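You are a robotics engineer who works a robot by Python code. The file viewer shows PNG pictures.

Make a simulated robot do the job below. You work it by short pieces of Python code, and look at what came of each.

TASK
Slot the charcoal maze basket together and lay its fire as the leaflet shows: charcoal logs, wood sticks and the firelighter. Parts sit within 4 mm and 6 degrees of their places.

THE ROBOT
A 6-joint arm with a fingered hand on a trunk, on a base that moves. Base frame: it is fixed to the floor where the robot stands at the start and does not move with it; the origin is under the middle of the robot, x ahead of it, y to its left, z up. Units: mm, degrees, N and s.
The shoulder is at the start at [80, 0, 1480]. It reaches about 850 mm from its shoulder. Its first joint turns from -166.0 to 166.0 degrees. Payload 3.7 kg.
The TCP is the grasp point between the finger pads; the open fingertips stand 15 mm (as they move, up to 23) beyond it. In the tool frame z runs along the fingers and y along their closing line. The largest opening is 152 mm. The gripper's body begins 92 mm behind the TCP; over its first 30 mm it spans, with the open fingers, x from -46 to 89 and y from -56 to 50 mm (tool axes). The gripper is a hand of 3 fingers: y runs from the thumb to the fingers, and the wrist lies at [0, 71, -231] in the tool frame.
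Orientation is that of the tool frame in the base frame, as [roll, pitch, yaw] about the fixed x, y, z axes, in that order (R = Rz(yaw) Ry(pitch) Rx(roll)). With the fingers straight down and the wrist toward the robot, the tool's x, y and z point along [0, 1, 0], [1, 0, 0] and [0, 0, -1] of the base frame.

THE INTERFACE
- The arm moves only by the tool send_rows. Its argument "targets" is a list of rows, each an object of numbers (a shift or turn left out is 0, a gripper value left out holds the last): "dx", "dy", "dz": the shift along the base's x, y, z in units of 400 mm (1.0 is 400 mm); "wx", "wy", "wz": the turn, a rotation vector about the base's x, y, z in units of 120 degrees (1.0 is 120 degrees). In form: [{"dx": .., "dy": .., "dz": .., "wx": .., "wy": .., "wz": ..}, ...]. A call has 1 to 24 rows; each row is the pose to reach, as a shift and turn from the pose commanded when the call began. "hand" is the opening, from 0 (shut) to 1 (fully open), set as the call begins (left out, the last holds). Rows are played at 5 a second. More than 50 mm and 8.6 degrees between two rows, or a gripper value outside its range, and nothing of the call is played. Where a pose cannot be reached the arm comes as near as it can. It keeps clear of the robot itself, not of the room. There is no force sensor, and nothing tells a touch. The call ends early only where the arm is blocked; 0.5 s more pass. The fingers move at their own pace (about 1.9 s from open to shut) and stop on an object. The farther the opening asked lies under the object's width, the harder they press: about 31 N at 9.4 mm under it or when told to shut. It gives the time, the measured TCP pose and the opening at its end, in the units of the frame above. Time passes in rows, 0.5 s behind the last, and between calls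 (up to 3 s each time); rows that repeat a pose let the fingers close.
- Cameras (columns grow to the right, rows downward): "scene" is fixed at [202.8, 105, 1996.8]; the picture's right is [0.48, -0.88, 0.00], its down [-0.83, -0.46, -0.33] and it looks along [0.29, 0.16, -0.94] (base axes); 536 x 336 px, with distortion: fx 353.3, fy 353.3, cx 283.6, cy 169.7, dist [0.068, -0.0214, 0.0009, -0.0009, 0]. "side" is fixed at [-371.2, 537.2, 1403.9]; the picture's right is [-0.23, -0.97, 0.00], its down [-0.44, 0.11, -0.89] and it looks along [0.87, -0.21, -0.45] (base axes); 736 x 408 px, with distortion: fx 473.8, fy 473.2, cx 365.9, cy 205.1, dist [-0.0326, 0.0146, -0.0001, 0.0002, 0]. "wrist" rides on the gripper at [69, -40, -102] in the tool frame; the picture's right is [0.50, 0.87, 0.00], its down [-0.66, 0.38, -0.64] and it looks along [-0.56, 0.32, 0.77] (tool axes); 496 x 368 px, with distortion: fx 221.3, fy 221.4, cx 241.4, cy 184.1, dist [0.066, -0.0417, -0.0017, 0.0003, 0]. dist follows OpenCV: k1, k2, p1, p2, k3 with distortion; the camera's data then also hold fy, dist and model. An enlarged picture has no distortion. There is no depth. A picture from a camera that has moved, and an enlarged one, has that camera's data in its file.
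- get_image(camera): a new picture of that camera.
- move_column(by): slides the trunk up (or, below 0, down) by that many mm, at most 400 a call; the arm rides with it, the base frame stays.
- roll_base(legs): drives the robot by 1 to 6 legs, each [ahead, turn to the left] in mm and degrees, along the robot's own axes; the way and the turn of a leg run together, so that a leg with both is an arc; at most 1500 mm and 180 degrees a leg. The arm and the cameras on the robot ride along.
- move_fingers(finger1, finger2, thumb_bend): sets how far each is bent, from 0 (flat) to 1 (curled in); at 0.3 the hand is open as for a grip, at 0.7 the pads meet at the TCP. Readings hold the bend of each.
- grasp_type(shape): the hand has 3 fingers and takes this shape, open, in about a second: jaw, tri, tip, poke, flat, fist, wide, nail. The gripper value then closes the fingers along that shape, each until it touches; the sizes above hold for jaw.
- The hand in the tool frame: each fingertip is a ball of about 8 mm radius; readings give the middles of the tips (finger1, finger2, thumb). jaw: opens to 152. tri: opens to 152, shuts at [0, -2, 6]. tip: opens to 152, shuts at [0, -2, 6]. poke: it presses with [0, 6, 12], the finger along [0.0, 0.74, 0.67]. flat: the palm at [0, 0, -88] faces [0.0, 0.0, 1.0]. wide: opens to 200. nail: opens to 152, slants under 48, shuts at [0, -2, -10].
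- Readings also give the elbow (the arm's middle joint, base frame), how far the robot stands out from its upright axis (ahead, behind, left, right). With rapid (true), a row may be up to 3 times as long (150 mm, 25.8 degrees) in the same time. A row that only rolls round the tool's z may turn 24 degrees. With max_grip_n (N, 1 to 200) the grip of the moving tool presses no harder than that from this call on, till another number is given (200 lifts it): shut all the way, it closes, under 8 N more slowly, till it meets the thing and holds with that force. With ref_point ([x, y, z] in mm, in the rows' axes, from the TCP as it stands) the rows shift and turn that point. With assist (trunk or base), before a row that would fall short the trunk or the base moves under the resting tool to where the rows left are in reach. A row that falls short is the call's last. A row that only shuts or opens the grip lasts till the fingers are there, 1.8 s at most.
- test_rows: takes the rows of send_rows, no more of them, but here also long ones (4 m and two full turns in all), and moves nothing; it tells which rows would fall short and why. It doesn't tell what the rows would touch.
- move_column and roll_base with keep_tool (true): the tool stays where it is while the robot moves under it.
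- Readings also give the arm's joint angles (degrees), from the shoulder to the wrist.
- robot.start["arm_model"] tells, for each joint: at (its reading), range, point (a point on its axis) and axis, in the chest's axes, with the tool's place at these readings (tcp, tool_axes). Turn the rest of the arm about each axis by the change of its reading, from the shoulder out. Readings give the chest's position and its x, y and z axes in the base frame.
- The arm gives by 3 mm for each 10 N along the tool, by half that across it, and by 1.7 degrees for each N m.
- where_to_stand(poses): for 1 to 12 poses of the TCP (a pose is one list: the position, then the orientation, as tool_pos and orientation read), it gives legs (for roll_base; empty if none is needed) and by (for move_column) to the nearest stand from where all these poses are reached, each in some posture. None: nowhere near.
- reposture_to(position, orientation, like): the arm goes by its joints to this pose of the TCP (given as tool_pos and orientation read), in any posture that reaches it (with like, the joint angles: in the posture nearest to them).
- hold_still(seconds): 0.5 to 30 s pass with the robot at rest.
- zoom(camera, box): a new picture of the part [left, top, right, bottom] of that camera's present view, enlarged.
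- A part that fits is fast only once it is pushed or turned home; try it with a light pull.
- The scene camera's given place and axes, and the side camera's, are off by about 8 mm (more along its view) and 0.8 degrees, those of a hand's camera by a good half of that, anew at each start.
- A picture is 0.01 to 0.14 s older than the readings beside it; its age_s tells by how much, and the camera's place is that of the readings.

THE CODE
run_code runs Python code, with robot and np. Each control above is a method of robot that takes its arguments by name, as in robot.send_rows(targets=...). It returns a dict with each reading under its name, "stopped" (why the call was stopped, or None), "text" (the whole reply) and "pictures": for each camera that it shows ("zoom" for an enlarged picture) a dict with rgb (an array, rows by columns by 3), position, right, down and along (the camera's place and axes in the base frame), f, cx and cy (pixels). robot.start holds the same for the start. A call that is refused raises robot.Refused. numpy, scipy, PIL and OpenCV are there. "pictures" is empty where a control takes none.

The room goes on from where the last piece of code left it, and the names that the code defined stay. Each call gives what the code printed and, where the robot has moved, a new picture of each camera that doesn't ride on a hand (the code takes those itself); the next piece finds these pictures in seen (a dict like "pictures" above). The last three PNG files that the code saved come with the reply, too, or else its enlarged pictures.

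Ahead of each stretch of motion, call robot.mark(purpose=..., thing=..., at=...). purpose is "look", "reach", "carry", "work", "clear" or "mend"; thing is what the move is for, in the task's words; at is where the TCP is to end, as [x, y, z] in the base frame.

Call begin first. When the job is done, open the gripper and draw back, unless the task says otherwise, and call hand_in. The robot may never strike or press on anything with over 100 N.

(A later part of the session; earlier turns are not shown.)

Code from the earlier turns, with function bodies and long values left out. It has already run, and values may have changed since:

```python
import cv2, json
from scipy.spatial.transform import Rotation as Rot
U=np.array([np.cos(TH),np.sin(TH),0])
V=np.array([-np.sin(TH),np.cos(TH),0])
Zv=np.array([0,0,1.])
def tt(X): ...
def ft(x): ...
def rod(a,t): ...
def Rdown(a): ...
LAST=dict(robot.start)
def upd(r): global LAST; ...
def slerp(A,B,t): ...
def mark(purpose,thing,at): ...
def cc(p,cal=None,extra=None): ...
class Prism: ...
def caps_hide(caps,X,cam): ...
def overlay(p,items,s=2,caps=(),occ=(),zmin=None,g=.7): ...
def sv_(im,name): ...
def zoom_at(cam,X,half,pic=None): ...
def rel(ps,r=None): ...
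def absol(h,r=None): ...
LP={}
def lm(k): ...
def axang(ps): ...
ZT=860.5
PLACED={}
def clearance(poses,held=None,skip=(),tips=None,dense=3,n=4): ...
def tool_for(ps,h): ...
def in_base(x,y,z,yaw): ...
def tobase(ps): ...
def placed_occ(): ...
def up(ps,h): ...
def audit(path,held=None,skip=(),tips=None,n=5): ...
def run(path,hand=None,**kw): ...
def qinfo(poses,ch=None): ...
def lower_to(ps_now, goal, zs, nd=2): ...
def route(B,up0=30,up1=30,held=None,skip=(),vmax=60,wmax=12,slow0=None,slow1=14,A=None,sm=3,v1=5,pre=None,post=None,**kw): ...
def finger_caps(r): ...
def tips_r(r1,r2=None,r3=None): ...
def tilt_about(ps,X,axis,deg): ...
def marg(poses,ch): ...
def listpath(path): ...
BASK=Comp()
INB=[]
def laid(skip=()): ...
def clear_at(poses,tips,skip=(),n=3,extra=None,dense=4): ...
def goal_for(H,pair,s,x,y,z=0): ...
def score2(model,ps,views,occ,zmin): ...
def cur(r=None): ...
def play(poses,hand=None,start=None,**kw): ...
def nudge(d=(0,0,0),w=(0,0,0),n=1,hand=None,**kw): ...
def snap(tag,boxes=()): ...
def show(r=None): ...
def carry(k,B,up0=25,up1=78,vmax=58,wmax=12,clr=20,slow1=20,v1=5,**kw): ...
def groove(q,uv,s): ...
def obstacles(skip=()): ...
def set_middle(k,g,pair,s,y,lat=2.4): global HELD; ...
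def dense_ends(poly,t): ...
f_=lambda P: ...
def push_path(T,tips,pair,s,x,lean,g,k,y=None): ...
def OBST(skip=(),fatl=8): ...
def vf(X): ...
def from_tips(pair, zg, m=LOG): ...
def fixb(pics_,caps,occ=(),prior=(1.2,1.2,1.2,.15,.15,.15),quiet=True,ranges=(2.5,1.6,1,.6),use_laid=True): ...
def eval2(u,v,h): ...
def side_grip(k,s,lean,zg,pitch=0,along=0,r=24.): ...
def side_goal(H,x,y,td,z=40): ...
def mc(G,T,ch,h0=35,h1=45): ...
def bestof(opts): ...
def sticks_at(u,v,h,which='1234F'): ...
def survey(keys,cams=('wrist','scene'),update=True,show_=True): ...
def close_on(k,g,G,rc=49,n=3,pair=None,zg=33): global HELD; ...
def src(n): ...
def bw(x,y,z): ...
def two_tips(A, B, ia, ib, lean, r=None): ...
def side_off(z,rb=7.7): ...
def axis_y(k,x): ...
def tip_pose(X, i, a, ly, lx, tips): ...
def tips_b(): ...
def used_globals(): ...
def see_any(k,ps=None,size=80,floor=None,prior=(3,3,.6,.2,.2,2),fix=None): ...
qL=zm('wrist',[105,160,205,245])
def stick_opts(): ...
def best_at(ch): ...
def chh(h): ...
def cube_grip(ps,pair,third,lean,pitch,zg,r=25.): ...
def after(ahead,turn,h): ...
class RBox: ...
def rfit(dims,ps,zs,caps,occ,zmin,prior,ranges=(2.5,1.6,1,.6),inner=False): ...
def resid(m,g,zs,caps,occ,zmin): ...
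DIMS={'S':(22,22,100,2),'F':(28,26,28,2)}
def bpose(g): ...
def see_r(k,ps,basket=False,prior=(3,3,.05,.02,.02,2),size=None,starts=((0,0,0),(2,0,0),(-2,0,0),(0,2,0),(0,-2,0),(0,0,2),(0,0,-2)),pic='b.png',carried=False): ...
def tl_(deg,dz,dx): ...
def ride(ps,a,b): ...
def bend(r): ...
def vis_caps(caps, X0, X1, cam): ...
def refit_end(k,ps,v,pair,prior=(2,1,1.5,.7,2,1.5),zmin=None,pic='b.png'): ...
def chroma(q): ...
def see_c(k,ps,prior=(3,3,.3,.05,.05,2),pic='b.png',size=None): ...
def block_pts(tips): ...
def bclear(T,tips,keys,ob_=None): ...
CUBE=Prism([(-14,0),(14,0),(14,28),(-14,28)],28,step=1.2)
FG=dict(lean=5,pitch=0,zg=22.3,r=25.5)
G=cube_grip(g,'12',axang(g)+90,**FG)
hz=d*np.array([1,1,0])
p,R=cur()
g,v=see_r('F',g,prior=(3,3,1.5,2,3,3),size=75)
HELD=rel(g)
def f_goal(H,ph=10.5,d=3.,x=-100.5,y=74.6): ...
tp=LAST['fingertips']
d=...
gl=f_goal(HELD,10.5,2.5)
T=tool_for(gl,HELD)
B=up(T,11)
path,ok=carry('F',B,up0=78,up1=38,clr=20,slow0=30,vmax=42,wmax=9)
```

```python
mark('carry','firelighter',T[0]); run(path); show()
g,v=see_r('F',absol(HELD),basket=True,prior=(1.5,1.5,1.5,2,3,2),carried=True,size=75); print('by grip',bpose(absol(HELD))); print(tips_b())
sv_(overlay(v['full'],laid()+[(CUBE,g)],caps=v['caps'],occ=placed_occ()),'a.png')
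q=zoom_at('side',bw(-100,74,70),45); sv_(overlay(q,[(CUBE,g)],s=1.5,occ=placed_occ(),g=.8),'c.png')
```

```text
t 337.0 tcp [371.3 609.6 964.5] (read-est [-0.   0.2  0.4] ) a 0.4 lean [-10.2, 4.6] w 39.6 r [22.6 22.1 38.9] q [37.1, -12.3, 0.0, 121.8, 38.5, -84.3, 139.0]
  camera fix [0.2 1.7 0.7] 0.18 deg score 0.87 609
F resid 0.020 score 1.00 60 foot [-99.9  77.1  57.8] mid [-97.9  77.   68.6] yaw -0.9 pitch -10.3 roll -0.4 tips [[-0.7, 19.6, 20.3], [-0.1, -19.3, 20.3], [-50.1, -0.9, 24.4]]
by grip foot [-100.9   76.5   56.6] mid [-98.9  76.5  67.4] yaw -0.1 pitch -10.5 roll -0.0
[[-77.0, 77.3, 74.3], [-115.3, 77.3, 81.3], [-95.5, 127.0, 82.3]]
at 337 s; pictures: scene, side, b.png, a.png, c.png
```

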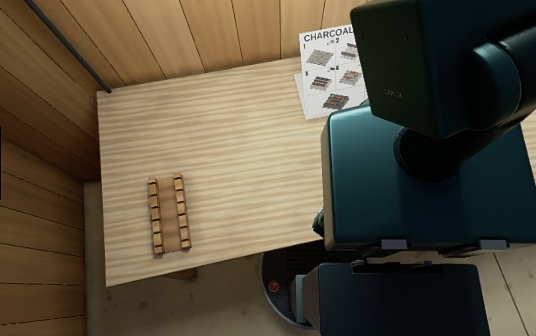

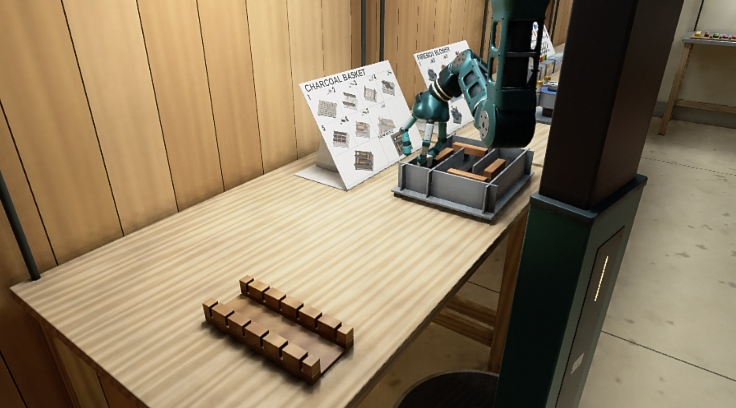

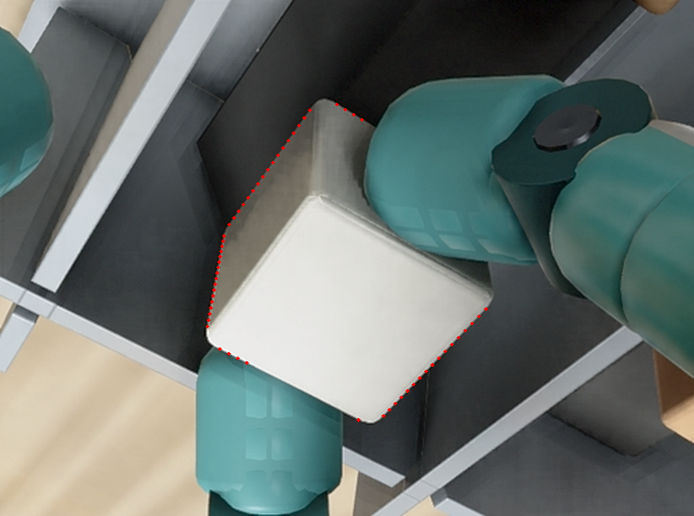

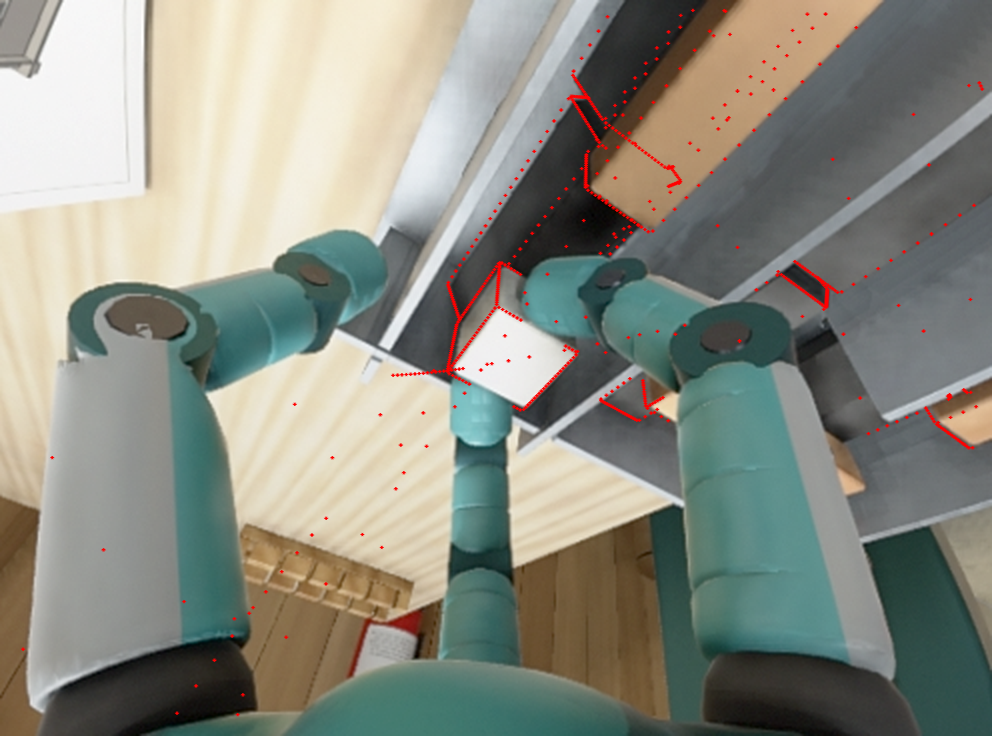

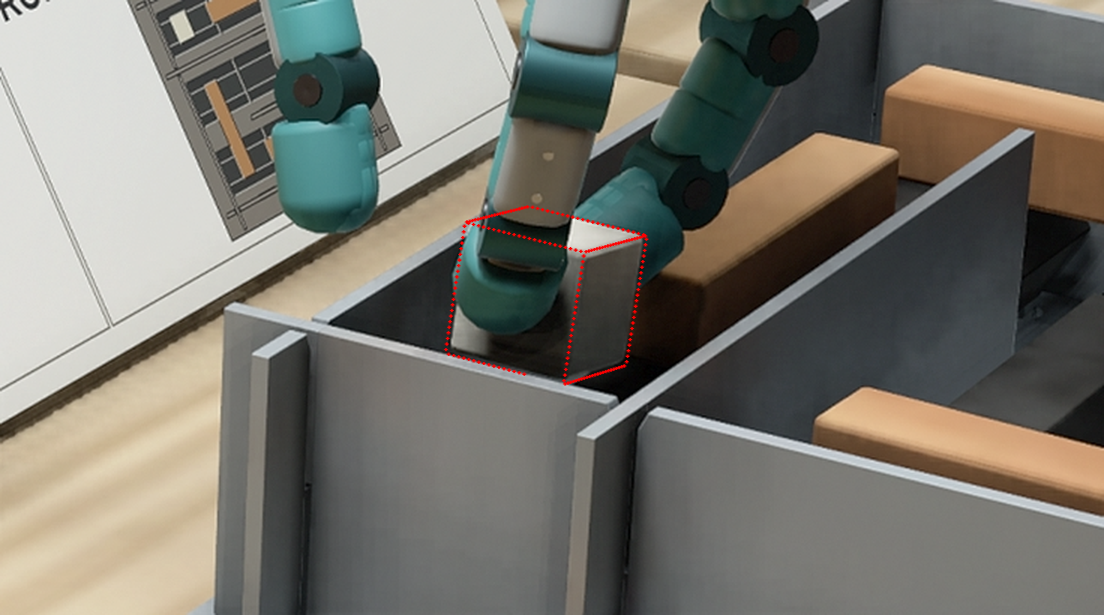

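```python
HELD=rel(g); tp=LAST['fingertips']; gl=f_goal(HELD,11,2.2,-100.4,74.5); T=tool_for(gl,HELD)
print(bclear(T,tp,['left','S3','back']),'|',bclear(T,tips_r(28,28,38.9),['left','S3','drear']),tt(T[0]-cur()[0]).round(1))
lower_to(g,gl,[8.5,3.5,1,0],nd=2); show()
g,v=see_r('F',absol(HELD),basket=True,prior=(1.5,1.5,1.5,2,3,2),carried=True,size=75); print(bpose(gl)); print(bclear(cur(),LAST['fingertips'],['left','S3','back']),'|',bclear(cur(),tips_r(28,28,38.9),['left','S3']))
q=zoom_at('side',bw(-100,74,70),45); sv_(overlay(q,[(CUBE,g)],s=1.5,occ=placed_occ(),g=.8),'c.png')
```

```text
left/f2 3.4  S3/f1 3.8  back/th 3.8 | left/f2 0.2  S3/f1 1.8  drear/f1 14.5 [ -0.5  -2.3 -13.4]
t 338.2 tcp [370.7 608.6 951.6] (read-est [ 0.5 -3.3 -0.4] ) a 1.1 lean [-11.0, 3.9] w 39.6 r [22.6 22.1 38.9] q [38.1, -12.3, 0.0, 118.8, 39.5, -83.9, 136.4]
  camera fix [ 0.4 -1.6 -0.1] 0.07 deg score 0.85 499
F resid 0.021 score 1.00 60 foot [-100.1   72.1   44.5] mid [-98.   72.2  55.3] yaw 0.0 pitch -11.3 roll 0.2 tips [[-0.6, 19.5, 20.3], [-0.1, -19.4, 20.1], [-50.1, -1.0, 24.3]]
foot [-100.6   74.5   44.5] mid [-98.5  74.5  55.3] yaw -0.0 pitch -11.0 roll 0.0
left/f2 3.7  S3/f1 3.4  back/th 1.4 | left/f2 0.6  S3/f1 1.4
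at 338 s; pictures: scene, side, b.png, c.png
```

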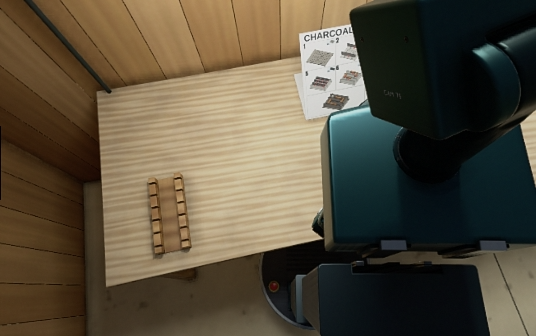

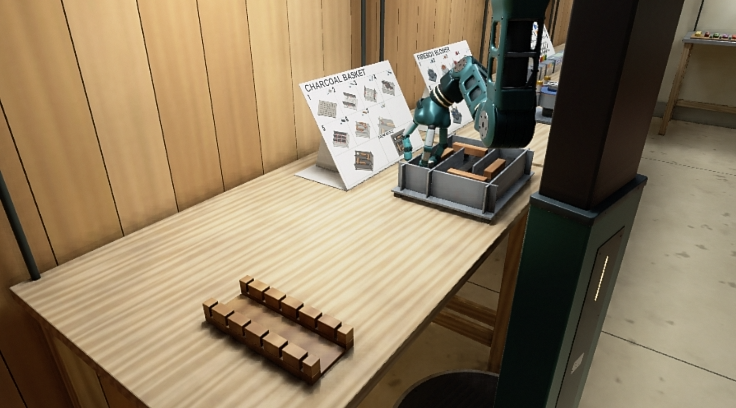

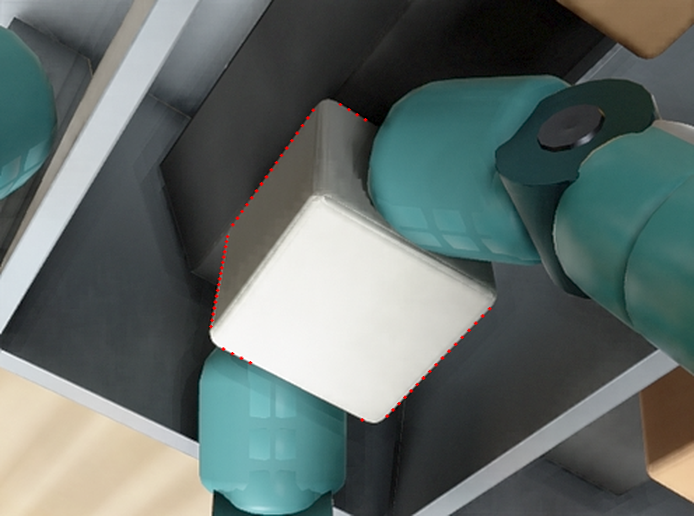

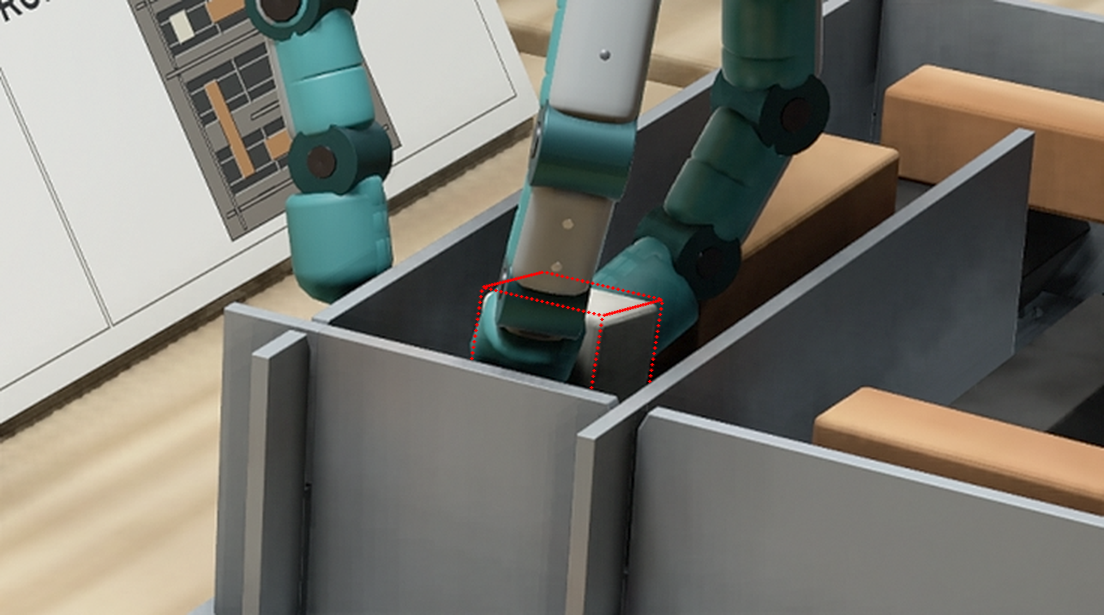

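```python
nudge((-.2,2.1,0),n=2); show()
g,v=see_r('F',absol(HELD),basket=True,prior=(1.5,1.5,1.5,2,3,2),carried=True,size=75); print(bclear(cur(),LAST['fingertips'],['left','S3','back']),'|',bclear(cur(),tips_r(27.5,27.5,38.9),['left','S3']))
q=zoom_at('side',bw(-100,74,70),45); sv_(overlay(q,[(CUBE,g)],s=1.5,occ=placed_occ(),g=.8),'c.png')
```

```text
t 338.9 tcp [370.7 608.5 951.5] (read-est [-0.9 -1.7  0.5] ) a 1.1 lean [-11.1, 3.9] w 39.6 r [22.6 22.1 38.9] q [37.7, -12.1, 0.0, 118.7, 39.3, -83.7, 136.7]
  camera fix [-0.5  0.1 -0.4] 0.13 deg score 0.90 535
F resid 0.017 score 1.00 61 foot [-101.    74.    44.2] mid [-98.9  74.1  55. ] yaw -0.1 pitch -11.2 roll 0.3 tips [[-0.6, 19.5, 20.2], [-0.1, -19.4, 20.1], [-50.0, -1.0, 24.3]]
left/f2 2.7  S3/f1 3.8  back/th 3.4 | left/f2 -0.1  S3/f1 2.1
at 339 s; pictures: scene, side, b.png, c.png
```

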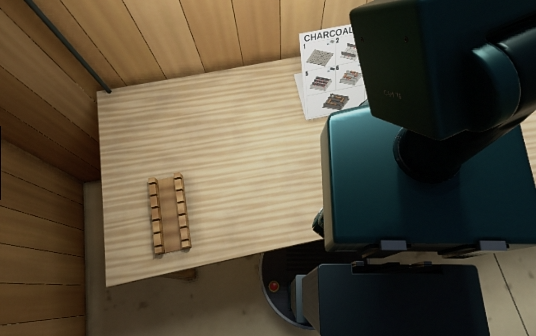

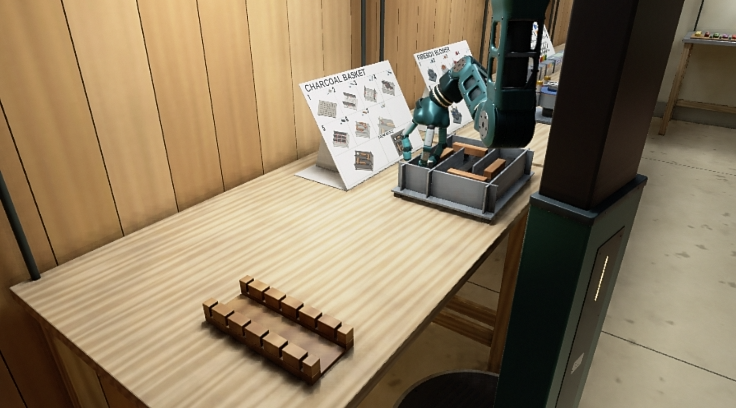

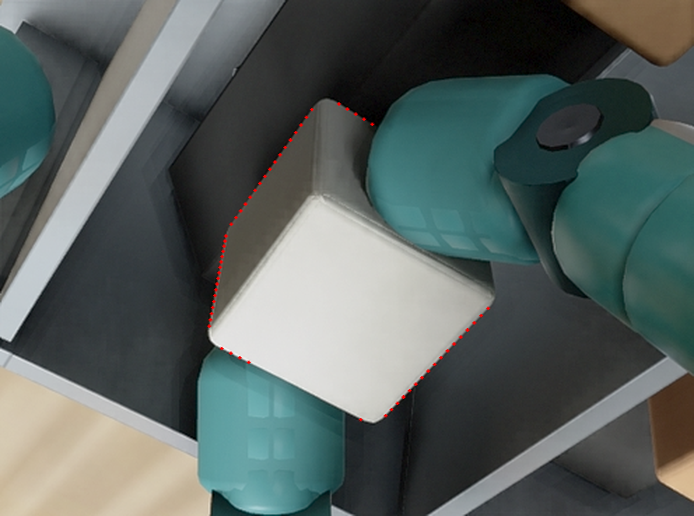

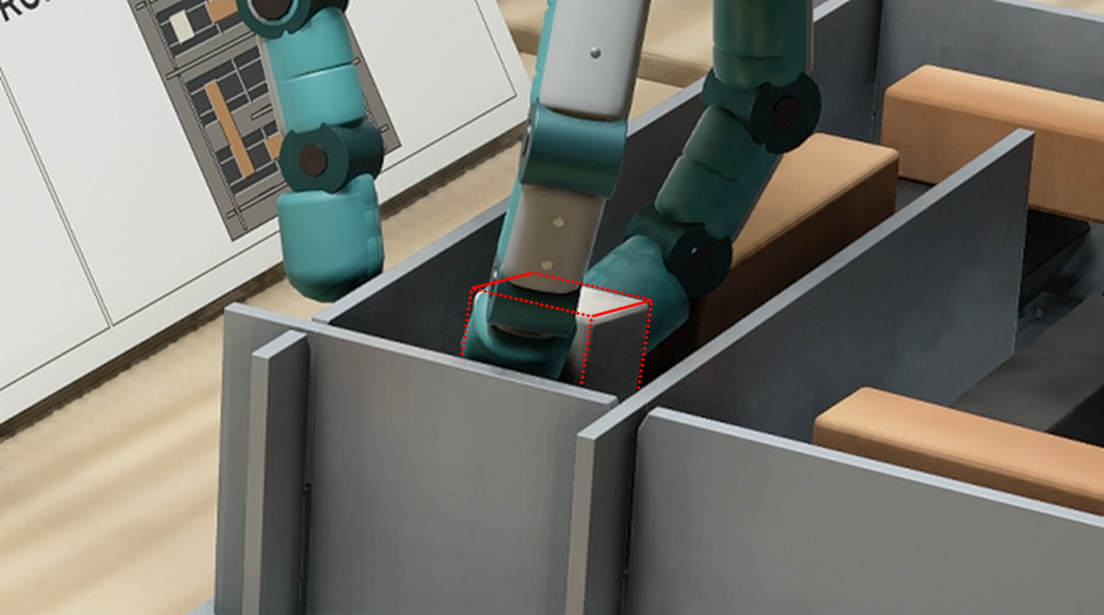

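```python
mark('clear','firelighter',cur()[0]+Zv*90)
upd(robot.move_fingers(finger1=bend(27.5),finger2=bend(26))); show(); print(tips_b())
INB.append('F'); LP['F']=goal_for(HELD,'12',1,-100.5,73.3,40)
g,v=see_r('F',LP['F'],basket=True,prior=(3,3,1,3,3,3),size=75); LP['F']=g
print(bclear(cur(),LAST['fingertips'],['left','S3','back']))
q=zoom_at('side',bw(-100,74,70),45); sv_(overlay(q,[(CUBE,g)],s=1.5,occ=placed_occ(),g=.8),'c.png')
```

```text
t 339.9 tcp [370.1 608.6 951.1] (read-est [-0.2 -1.8  0.9] ) a 1.0 lean [-11.0, 3.8] w 45.5 r [30.5 28.1 38.9] q [37.7, -12.1, 0.0, 118.7, 39.3, -83.7, 136.7]
[[-71.5, 70.2, 59.3], [-121.2, 71.1, 69.0], [-97.2, 124.2, 68.0]]
  camera fix [0.8 0.1 0.4] 0.13 deg score 0.90 486
F resid 0.045 score 0.97 72 foot [-97.9  72.7  40.4] mid [-97.8  72.7  51.3] yaw -1.8 pitch -0.5 roll -0.0 tips [[1.6, 27.1, 19.5], [2.3, -22.7, 28.9], [-51.6, -0.5, 28.1]]
left/f2 0.5  S3/f1 0.5  back/th 3.4
at 340 s; pictures: scene, side, b.png, c.png
```

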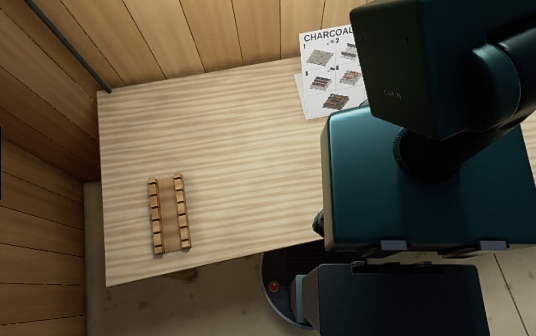

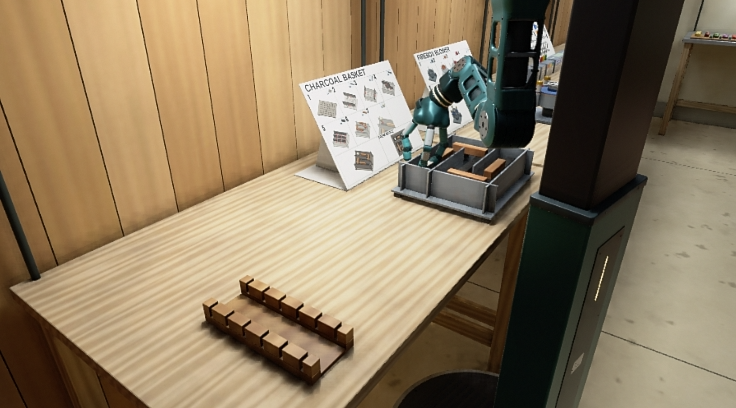

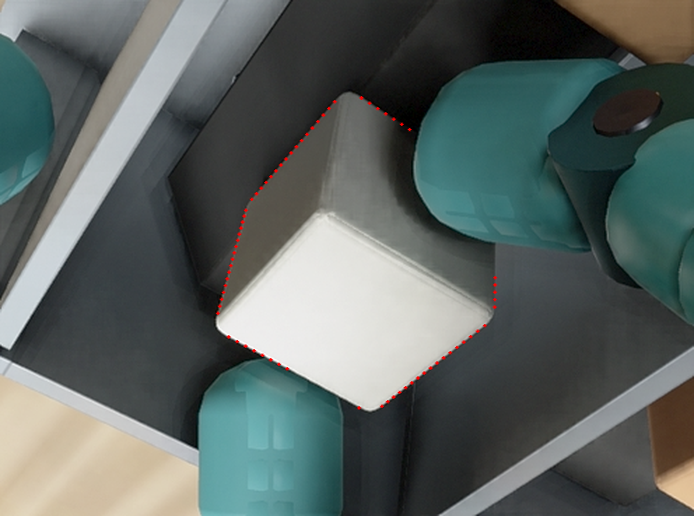

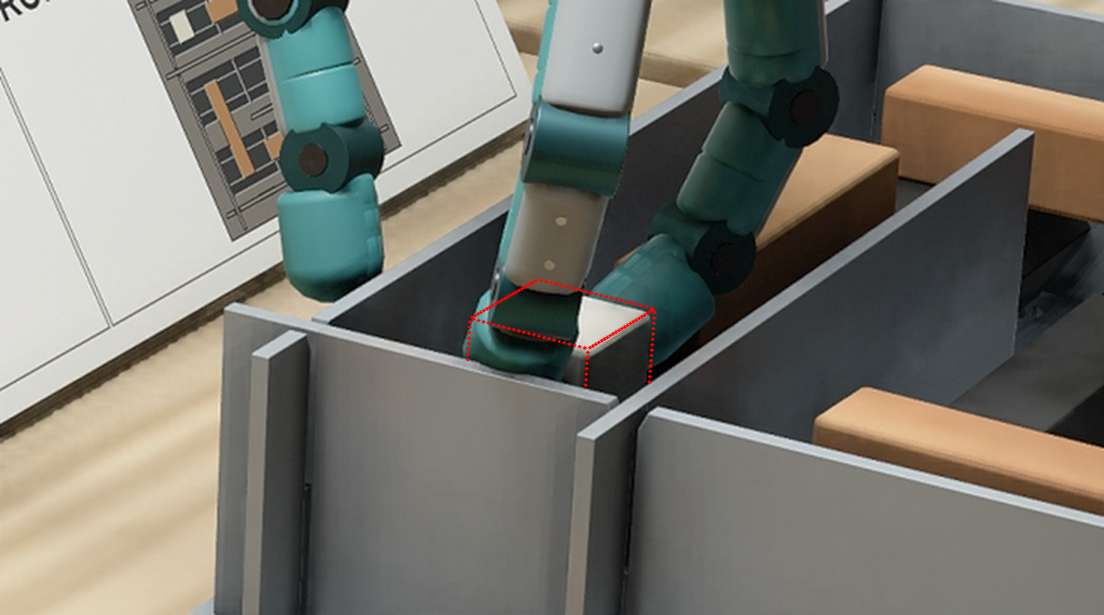

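```python
im=qL['rgb'][::-1,::-1].copy(); sc_=2.4
src_=np.float32([[285,215],[903,168],[898,654],[302,690]])/sc_; dst_=np.float32([[-136.7,111],[136.7,111],[136.7,-111],[-136.7,-111]])
def warp(Hm_,s=4):
    M=np.array([[s,0,170*s],[0,-s,140*s],[0,0,1.]])@Hm_; return cv2.warpPerspective(im,M,(340*s,280*s),flags=cv2.INTER_CUBIC)
Hq=cv2.getPerspectiveTransform(src_,dst_)
for it in range(3):
    W_=warp(Hq).astype(float).mean(2); L_={}
    def centre(prof,c0):
        # wall = light core between two dark lines; centre of the dark pair
        x=np.arange(len(prof)); d=np.clip(np.median(prof)*.8-prof,0,None); return c0+(d*x).sum()/d.sum()
    for nm,x0 in(('l',-136.7),('r',136.7)):
        ys=(122,-122); pts=[]
        for y0 in ys:
            r0=int((140-y0)*4); c0=int((170+x0)*4)-18; pts.append((centre(W_[r0-8:r0+8,c0:c0+37].mean(0),c0)/4-170,y0))
        L_[nm]=np.cross([*pts[0],1],[*pts[1],1])
    for nm,y0 in(('t',111),('b',-111)):
        pts=[]
        for x0 in(-147,147):
            c0=int((170+x0)*4); r0=int((140-y0)*4)-18; pts.append((x0,140-centre(W_[r0:r0+37,c0-8:c0+8].mean(1),r0)/4))
        L_[nm]=np.cross([*pts[0],1],[*pts[1],1])
    X_=[np.cross(L_[a_],L_[b_]) for a_,b_ in(('l','t'),('r','t'),('r','b'),('l','b'))]; X_=np.float32([x[:2]/x[2] for x in X_]); Hq=cv2.getPerspectiveTransform(X_,dst_)@Hq
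Wc=warp(Hq); f_w=Wc.astype(float)
for nm,mask in(('stick',(f_w[...,0]-f_w[...,2])>40),('cube',(f_w.mean(2)>135)&(f_w[...,1]-f_w[...,2]>10))):
    n,lab,st,cen=cv2.connectedComponentsWithStats(cv2.morphologyEx(mask.astype(np.uint8),cv2.MORPH_OPEN,np.ones((9,9))))
    for i in range(1,n):
        if 4000<st[i,4]<60000: print(nm,(cen[i][0]/4-170).round(1),(140-cen[i][1]/4).round(1),st[i,2]/4,st[i,3]/4)
Wc=Wc.copy()
for k in INB:
    b=tobase(LP[k]); m=lm(k); hw_=11.55 if k[0]=='L' else m.poly[:,0].max(); C=np.array([b[0]+b[1]@np.array([sx*hw_,sy*m.t/2,0]) for sx,sy in((1,1),(1,-1),(-1,-1),(-1,1))])
    cv2.polylines(Wc,[np.int32(np.c_[(C[:,0]+170)*4,(140-C[:,1])*4])],True,(0,255,0) if k[0]=='L' else (255,0,0),1)
sv_(Wc,'a.png')
```

```text
stick 94.7 36.9 20.75 98.5
stick 0.0 73.8 98.75 21.0
stick -94.6 -37.1 21.0 98.75
stick 0.2 -73.9 98.75 20.75
cube -99.8 74.2 26.5 26.25
at 340 s; pictures: a.png
```

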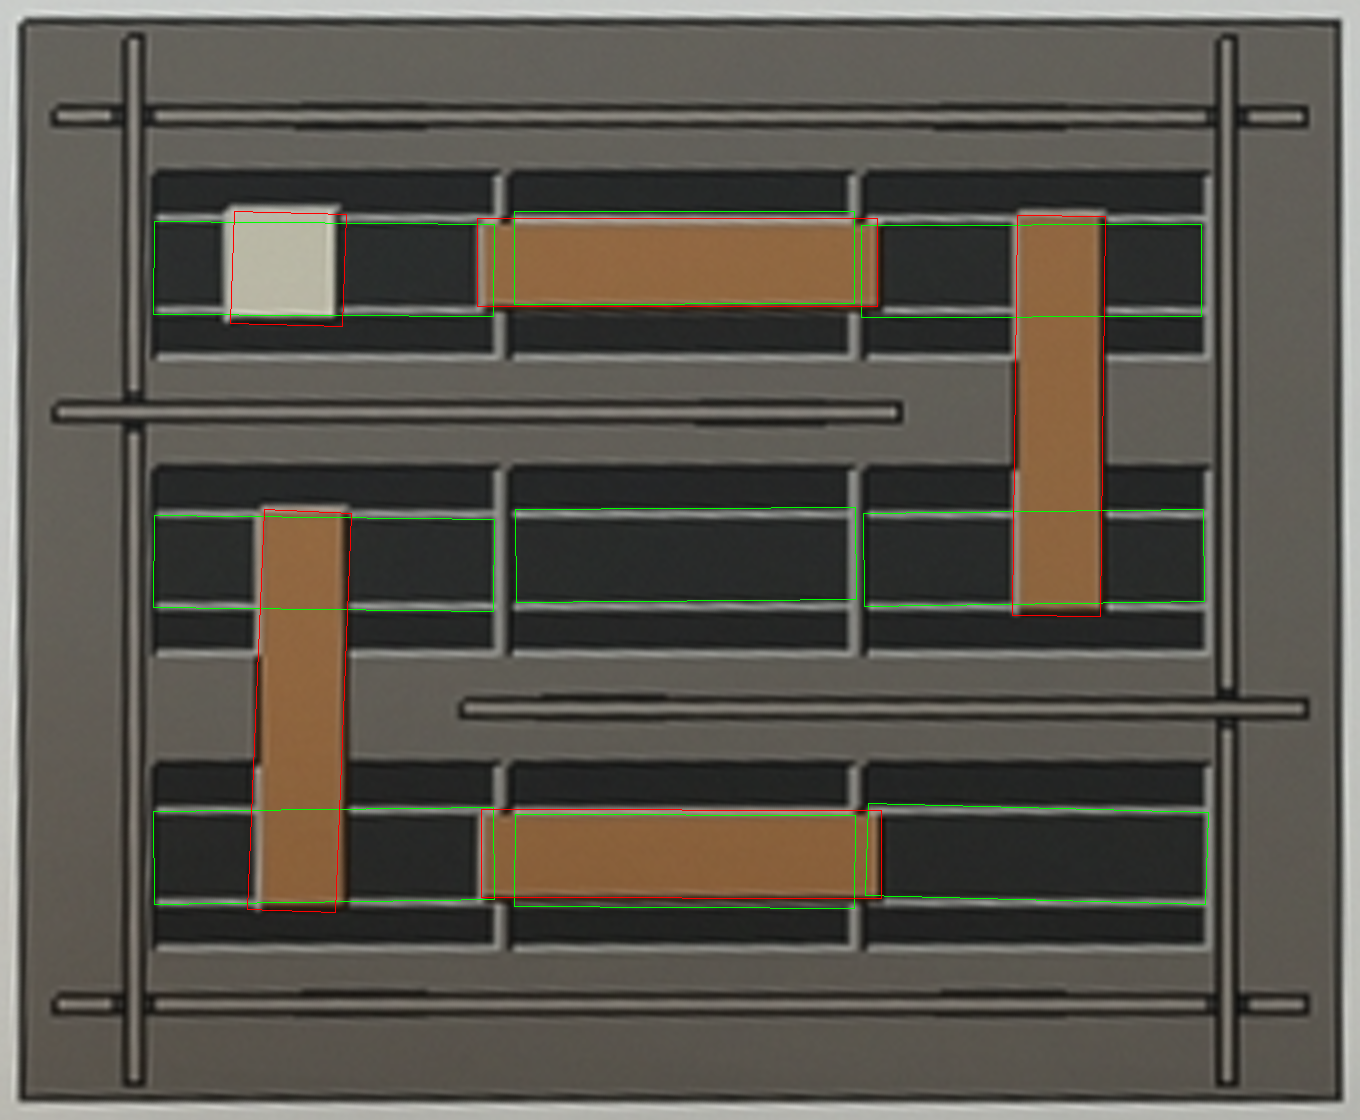

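```python
p,R=cur(); qf=cc(v['full']); cam=(R.T@(qf['position']-p),R.T@np.c_[qf['right'],qf['down'],qf['along']])
def vis_frac(T):
    Cp=T[0]+T[1]@cam[0]; Rc=T[1]@cam[1]; r=dict(LAST); r['tool_pos']=list(T[0]); r['orientation']=list(Rot.from_matrix(T[1]).as_euler('xyz',degrees=True)); r['fingertips']=tips_r(84); caps=finger_caps(r)[:11]; out={}
    for k in INB:
        m=lm(k); top=m.poly[:,1].max(); X=LP[k][0]+np.array([[sx*10,y,top] for sx in(-1,1) for y in np.linspace(-m.t/2,m.t/2,5)])@LP[k][1].T
        L=(X-Cp)@Rc; uv=L[:,:2]/L[:,2:]*221.3+[241,184]; ok=(L[:,2]>20)&(uv[:,0]>8)&(uv[:,0]<488)&(uv[:,1]>8)&(uv[:,1]<325)&~caps_hide(caps,X,Cp)
        for m2,ps in placed_occ(): ok&=~m2.hides(ps,X,Cp,1.5)
        out[k]=ok.mean()
    return out
res=[]
for u_ in(400,440,480,520):
  for v_ in(500,540,580):
    for z_ in(1060,1090):
      for a in(0,20,40):
        for lx,ly in((0,-10),(10,-10),(0,-22),(-12,-22),(-12,-10),(-24,-16)):
            T=(ft([u_,v_,z_]),rod(V,np.radians(lx))@rod(U,np.radians(-ly))@Rdown(a)); m,q=marg([T],None)
            if m.min()<7 or q[0,5]<0: continue
            f=vis_frac(T); x=np.array(list(f.values())); res.append((round(np.minimum(x,.7).mean()+.3*x.min(),3),u_,v_,z_,a,lx,ly,round(float(m.min())),x.round(1).tolist()))
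print(INB)
for x in sorted(res,reverse=True)[:8]: print(x)
```

```text
['LF', 'LD', 'LI', 'LA', 'LB', 'LC', 'LH', 'LE', 'LG', 'S4', 'S1', 'S2', 'S3', 'F']
(np.float64(0.97), 520, 500, 1060, 0, -12, -10, 9, [1.0, 1.0, 1.0, 1.0, 0.9, 1.0, 1.0, 1.0, 1.0, 0.9, 1.0, 1.0, 1.0, 0.9])
(np.float64(0.91), 520, 580, 1090, 0, -12, -10, 12, [1.0, 1.0, 1.0, 1.0, 1.0, 1.0, 1.0, 0.8, 1.0, 0.7, 1.0, 1.0, 1.0, 1.0])
(np.float64(0.91), 520, 580, 1060, 20, -12, -10, 7, [1.0, 1.0, 1.0, 1.0, 1.0, 1.0, 1.0, 0.7, 0.8, 1.0, 0.7, 1.0, 1.0, 1.0])
(np.float64(0.91), 520, 540, 1060, 0, 0, -10, 7, [1.0, 1.0, 1.0, 1.0, 0.8, 1.0, 0.7, 0.9, 1.0, 1.0, 1.0, 1.0, 1.0, 1.0])
(np.float64(0.91), 480, 580, 1060, 20, -12, -10, 9, [1.0, 1.0, 1.0, 1.0, 1.0, 1.0, 1.0, 0.7, 1.0, 0.7, 1.0, 1.0, 1.0, 1.0])
(np.float64(0.91), 480, 540, 1060, 0, -12, -10, 8, [1.0, 1.0, 1.0, 1.0, 0.7, 1.0, 0.8, 0.8, 1.0, 0.9, 1.0, 0.9, 1.0, 1.0])
(np.float64(0.873), 520, 580, 1090, 0, 0, -10, 8, [1.0, 1.0, 1.0, 1.0, 1.0, 1.0, 0.6, 1.0, 1.0, 1.0, 1.0, 1.0, 1.0, 1.0])
(np.float64(0.873), 520, 580, 1060, 0, 0, -10, 12, [1.0, 1.0, 1.0, 1.0, 1.0, 1.0, 0.6, 1.0, 1.0, 1.0, 1.0, 1.0, 1.0, 1.0])
at 340 s; pictures: none, as the robot has not moved
```

```python
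E=(ft([520,530,1066]),rod(V,np.radians(-12))@rod(U,np.radians(10))@Rdown(0)); p,R=cur()
lift=[(p+Zv*z_,R) for z_ in(4,16,33,46)]; print(clearance(lift,tips=LAST['fingertips'],n=5))
path=route(E,up0=10,up1=1,A=lift[-1],vmax=36,wmax=8,slow1=None,v1=10,tips=tips_r(84),ob=OBST(),clr=30)
ok=audit(lift+path,tips=tips_r(30),n=1); cl=clear_at([lift[-1]]+path,tips_r(84),n=3); print(cl); listpath(path); print(vis_frac(E))
if ok and cl[0][0]>12:
    mark('clear','firelighter',E[0]); run(lift); run(path,hand=1.0); show()
    v=snap('final'); sv_(cv2.resize(v['full']['rgb'],None,fx=2.4,fy=2.4,interpolation=cv2.INTER_CUBIC),'a.png')
```

```text
[(1.0, 'hand', 'F', 0), (2.7, 'hand', 'S3', 0), (3.5, 'hand', 'back', 0), (3.6, 'hand', 'left', 0), (12.0, 'hand', 'LI', 0)]
11 rows; margin/jump [12.5, 5.4] J2min -11.7 max lean 16 | every row is in reach
    [(-5.3, 'hand', 'back', 0)]
[(16.2, 'drear', 'f1', 0.0), (28.9, 'S3', 'f1', 0.0), (46.3, 'LC', 'f1', 0.0)]
[ 379.  605. 1010.] 1 11 [ 39.  -9. 129.  39. -94. 143.]
[ 403.  592. 1020.] 1 8 [ 44.  -9. 131.  40. -96. 139.]
[ 430.  578. 1030.] 1 7 [ 50.  -8. 133.  42. -98. 134.]
[ 456.  565. 1041.] 1 8 [  55.   -7.  134.   43. -100.  129.]
[ 483.  550. 1052.] 1 10 [  60.   -5.  135.   45. -101.  125.]
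[ 507.  537. 1061.] 0 14 [  65.   -4.  135.   47. -102.  120.]
[ 520.  530. 1066.] 0 16 [  67.   -3.  134.   48. -102.  118.]
{'LF': np.float64(1.0), 'LD': np.float64(1.0), 'LI': np.float64(1.0), 'LA': np.float64(1.0), 'LB': np.float64(1.0), 'LC': np.float64(1.0), 'LH': np.float64(1.0), 'LE': np.float64(0.5), 'LG': np.float64(1.0), 'S4': np.float64(0.6), 'S1': np.float64(1.0), 'S2': np.float64(1.0), 'S3': np.float64(1.0), 'F': np.float64(1.0)}
t 343.2 tcp [ 520.5  530.  1066.2] (read-est [ 0.8 -0.1  0.3] ) a 0.2 lean [11.8, 9.9] w 150.9 r [84.1 84.3 83.8] q [67.4, -3.0, 0.0, 134.4, 48.6, -102.7, 117.8]
at 343 s; pictures: scene, side, a.png
```

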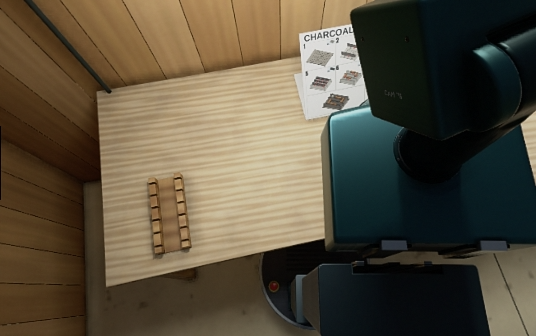

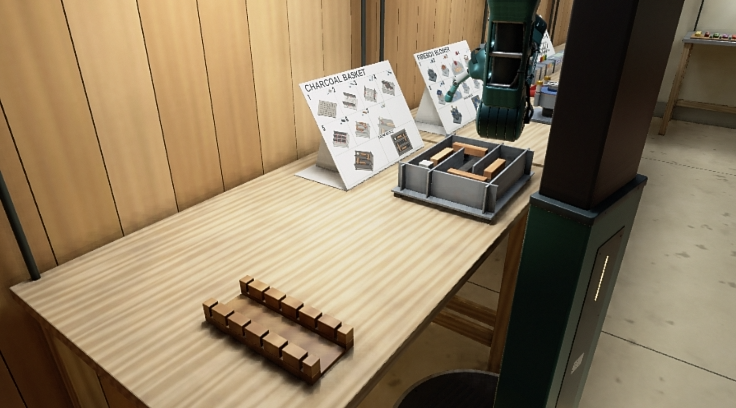

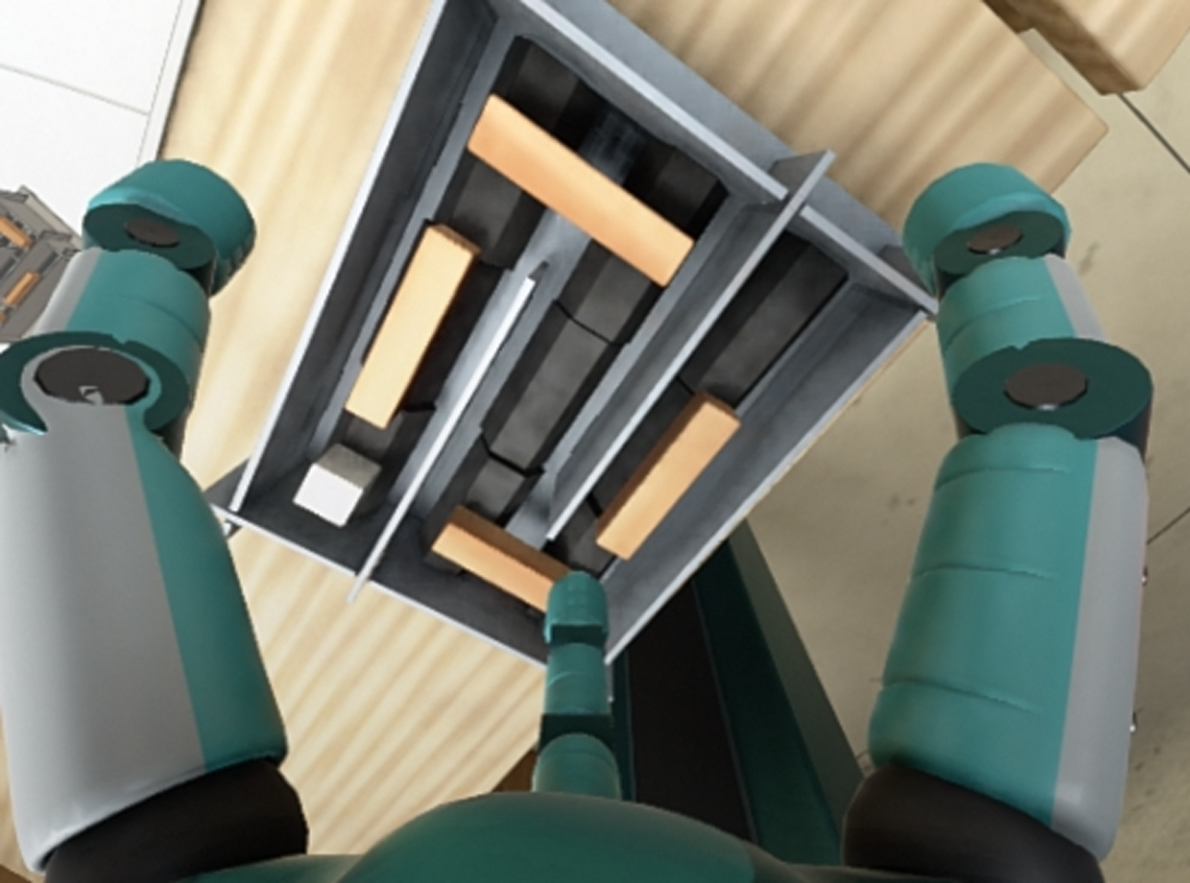

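```python
TG={'LI':(-89,74),'LC':(0,74),'LB':(89,74),'LD':(-89,0),'LA':(0,0),'LF':(89,0),'LE':(-89,-74),'LG':(0,-74),'LH':(89,-74),'S4':(-94.6,-37),'S2':(94.6,37),'S1':(0,-74),'S3':(0,74),'F':(-99.8,74)}
s_=survey([k for k in TG if k[0]=='L'],cams=('wrist',),update=False,show_=False)
# side camera, fixed on the basket
caps=finger_caps(LAST); zz=[zoom_at('side',bw(x,y,55),62) for x,y in((-70,40),(70,40),(-70,-50),(70,-50))]
zz,corr=fixb(zz,caps,occ=laid(),prior=(1.5,1.5,.5,.05,.05,.2)); print('side fix',tt(corr[2]).round(1),'score %.2f %d'%score2(BASK,in_base(0,0,0,0),[(q,caps,.1) for q in zz],laid(),None))
FIN={}
for k in('S4','S1','S2','S3','F'):
    b=tobase(LP[k]); s0=in_base(b[0][0],b[0][1],40,np.degrees(np.arctan2(b[1][1,0],b[1][0,0])))
    g,vv=see_c(k,s0,prior=(2,2,.05,.02,.02,2),pic=None,size=60); FIN[k]=g
    z2=[chroma(q) for q in zz] if k!='F' else zz
    g2,sc,mm=rfit(DIMS[k[0]],s0,z2,caps,placed_occ()+laid([k]),None,(2,2,.05,.02,.02,2),ranges=(1.8,1.1,.7)); b=tobase(g)
    print('   side',bpose(g2),'%.2f/%d'%sc,' ==> off %.1f mm'%np.hypot(*(b[0][:2]-TG[k])))
print({k:round(float(np.hypot(*(tobase(LP[k])[0][:2]-TG[k]))),1) for k in TG})
q=zoom_at('side',bw(0,0,45),125); sv_(cv2.resize(q['rgb'],None,fx=1.8,fy=1.8),'a.png')
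sv_(overlay(q,[(m,ps) for m,ps in PLACED.values()],s=1.8,occ=placed_occ()+laid()),'b.png')
```

```text
wrist fix [ 1.8  1.  -0.5] score 0.90 1924
LI  wrist (-89.2,72.6) yaw -0.3 [0.82/117]  both (-89.2,72.6) yaw -0.3 [0.82/117]
LC  wrist (1.3,75.6) yaw 0.3 [0.63/174]  both (1.3,75.6) yaw 0.3 [0.63/174]
LB  wrist (88.2,72.1) yaw 0.2 [0.65/172]  both (88.2,72.1) yaw 0.2 [0.65/172]
LD  wrist (-89.1,-0.9) yaw -0.9 [0.82/196]  both (-89.1,-0.9) yaw -0.9 [0.82/196]
LA  wrist (1.6,1.3) yaw 0.3 [0.83/218]  both (1.6,1.3) yaw 0.3 [0.83/218]
LF  wrist (89.1,0.5) yaw 0.7 [0.59/208]  both (89.1,0.5) yaw 0.7 [0.59/208]
LE  wrist (-89.2,-73.8) yaw 0.2 [0.71/76]  both (-89.2,-73.8) yaw 0.2 [0.71/76]
LG  wrist (2.4,-74.8) yaw -0.0 [0.66/107]  both (2.4,-74.8) yaw -0.0 [0.66/107]
LH  wrist (90.1,-73.0) yaw -1.2 [0.90/150]  both (90.1,-73.0) yaw -1.2 [0.90/150]
side fix [ 0.4  0.2 -0.2] score 0.97 5407
  camera fix [-0.  -0.1  0. ] 0.04 deg score 0.90 1925
S4 resid 0.148 score 0.87 156 foot [-95.1 -39.3  40. ] mid [-95.1 -39.3  51. ] yaw -2.3 pitch -0.0 roll 0.0 tips [[225.1, 15.7, 148.2], [82.4, 9.2, 117.2], [143.4, 135.7, 154.3]]
  colour fit S4 resid 0.307 score 0.68 164 foot [-95.8 -37.9  40. ] mid [-95.8 -37.9  51. ] yaw -2.4 pitch -0.0 roll 0.0 tips [[225.8, 14.7, 148.2], [83.1, 7.9, 117.2], [143.9, 134.5, 154.3]]
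   side foot [-93.1 -37.   40. ] mid [-93.1 -37.   51. ] yaw -1.9 pitch -0.0 roll -0.0 0.91/244  ==> off 1.5 mm
  camera fix [ 0.1  0.1 -0.1] 0.05 deg score 0.90 1926
S1 resid 0.112 score 0.99 183 foot [  1.1 -73.7  40. ] mid [  1.1 -73.7  51. ] yaw 0.1 pitch -0.0 roll 0.0 tips [[-40.8, 129.5, 148.1], [-40.3, -13.3, 117.2], [-164.1, 53.0, 154.2]]
  colour fit S1 resid 0.232 score 0.90 183 foot [  1.3 -73.6  40. ] mid [  1.3 -73.6  51. ] yaw -0.2 pitch -0.0 roll -0.0 tips [[-41.4, 129.1, 148.1], [-40.2, -13.8, 117.1], [-164.3, 51.9, 154.2]]
   side foot [  3.2 -72.6  40. ] mid [  3.2 -72.6  51. ] yaw -0.3 pitch 0.0 roll -0.0 0.60/446  ==> off 1.3 mm
  camera fix [-0.1 -0.   0.2] 0.05 deg score 0.89 1925
S2 resid 0.109 score 1.00 133 foot [94.7 35.7 40. ] mid [94.7 35.7 51. ] yaw -0.4 pitch 0.0 roll -0.0 tips [[-36.3, 68.1, 148.3], [106.5, 69.9, 117.3], [41.4, -54.5, 154.4]]
  colour fit S2 resid 0.363 score 0.67 133 foot [94.7 35.4 40. ] mid [94.7 35.4 51. ] yaw 0.4 pitch 0.0 roll -0.0 tips [[-35.3, 68.4, 148.3], [107.6, 68.1, 117.3], [40.6, -55.4, 154.4]]
   side foot [96.3 36.4 40. ] mid [96.3 36.4 51. ] yaw -0.3 pitch 0.0 roll -0.0 0.73/364  ==> off 1.6 mm
  camera fix [-0.1 -0.   0.1] 0.03 deg score 0.90 1923
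S3 resid 0.179 score 0.90 156 foot [-0.2 74.9 40. ] mid [-0.2 74.9 51. ] yaw -0.0 pitch -0.0 roll -0.0 tips [[107.6, 130.7, 148.4], [108.4, -12.2, 117.3], [-15.5, 53.9, 154.4]]
  colour fit S3 resid 0.243 score 0.99 157 foot [ 0.3 75.  40. ] mid [ 0.3 75.  51. ] yaw -0.0 pitch -0.0 roll 0.0 tips [[107.7, 130.2, 148.4], [108.5, -12.6, 117.3], [-15.5, 53.3, 154.4]]
   side foot [ 2.1 76.4 40. ] mid [ 2.1 76.4 51. ] yaw -0.3 pitch 0.0 roll 0.0 0.87/253  ==> off 1.0 mm
  camera fix [ 0.1  0.  -0.1] 0.03 deg score 0.90 1925
F resid 0.070 score 0.99 102 foot [-98.2  72.6  40. ] mid [-98.2  72.6  51. ] yaw -1.7 pitch 0.0 roll 0.0 tips [[98.7, 231.6, 148.3], [103.6, 88.9, 117.3], [-22.2, 151.3, 154.3]]
  colour fit F resid 0.069 score 0.99 102 foot [-98.2  72.6  40. ] mid [-98.2  72.6  51. ] yaw -1.7 pitch 0.0 roll 0.0 tips [[98.7, 231.6, 148.3], [103.6, 88.9, 117.3], [-22.2, 151.3, 154.3]]
   side foot [-97.7  72.9  40. ] mid [-97.7  72.9  51. ] yaw -1.5 pitch -0.0 roll 0.0 1.00/150  ==> off 2.1 mm
{'LI': 1.3, 'LC': 1.9, 'LB': 2.0, 'LD': 0.8, 'LA': 2.0, 'LF': 0.8, 'LE': 0.1, 'LG': 1.8, 'LH': 0.5, 'S4': 0.9, 'S2': 1.0, 'S1': 0.7, 'S3': 0.7, 'F': 2.3}
at 343 s; pictures: a.png, b.png
```

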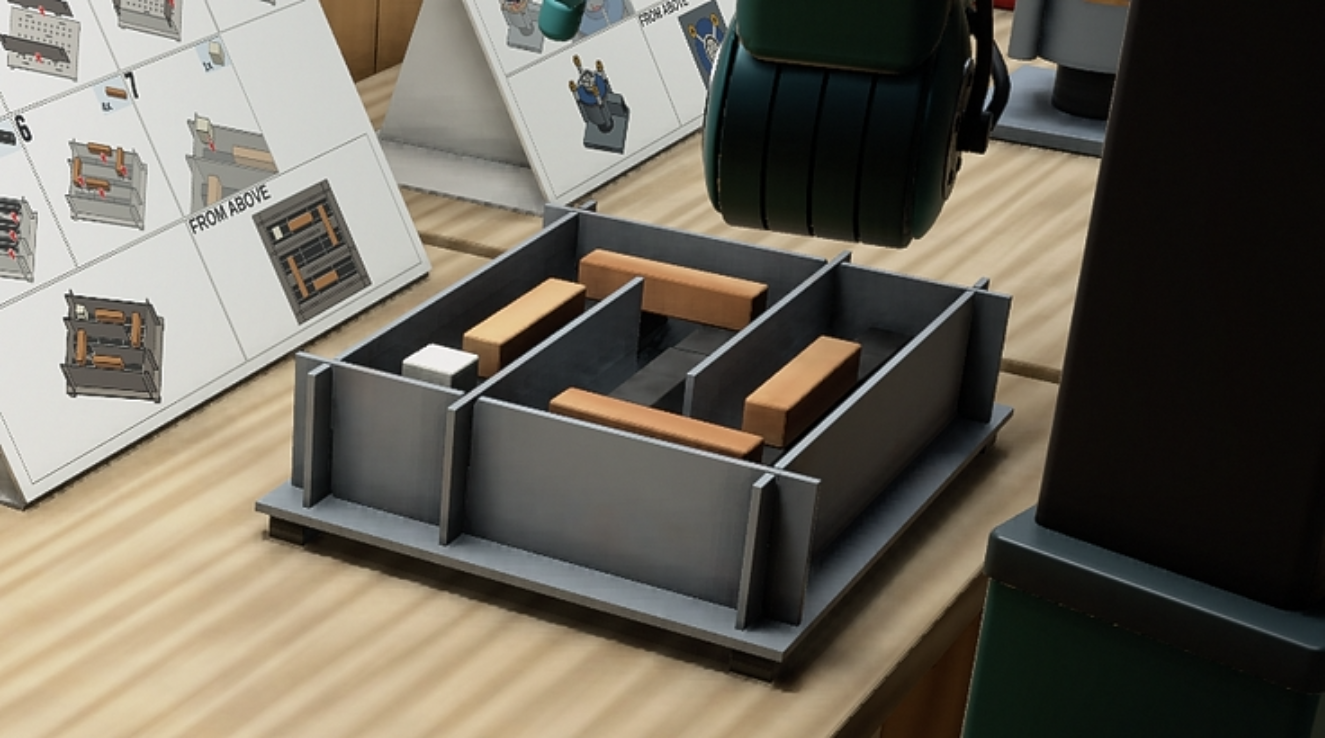

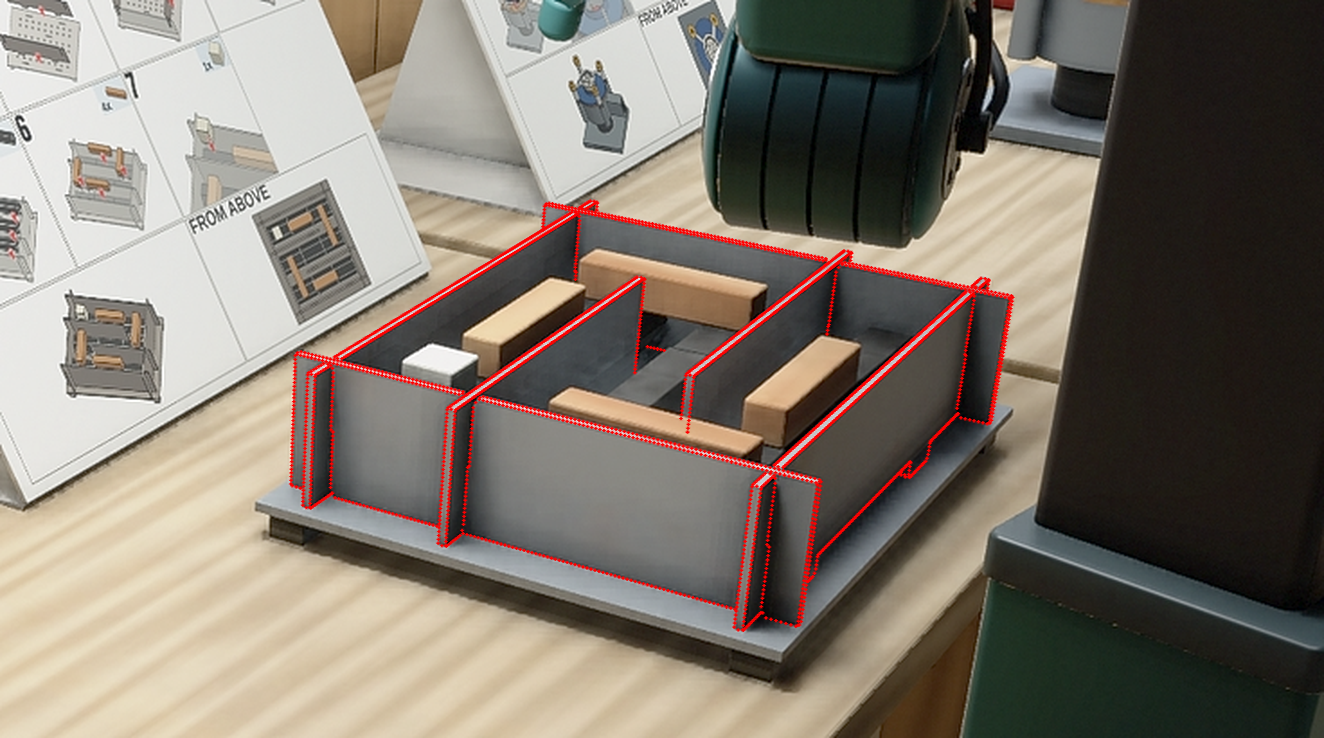

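Request:
hand_in()

```text
Handed in.
```

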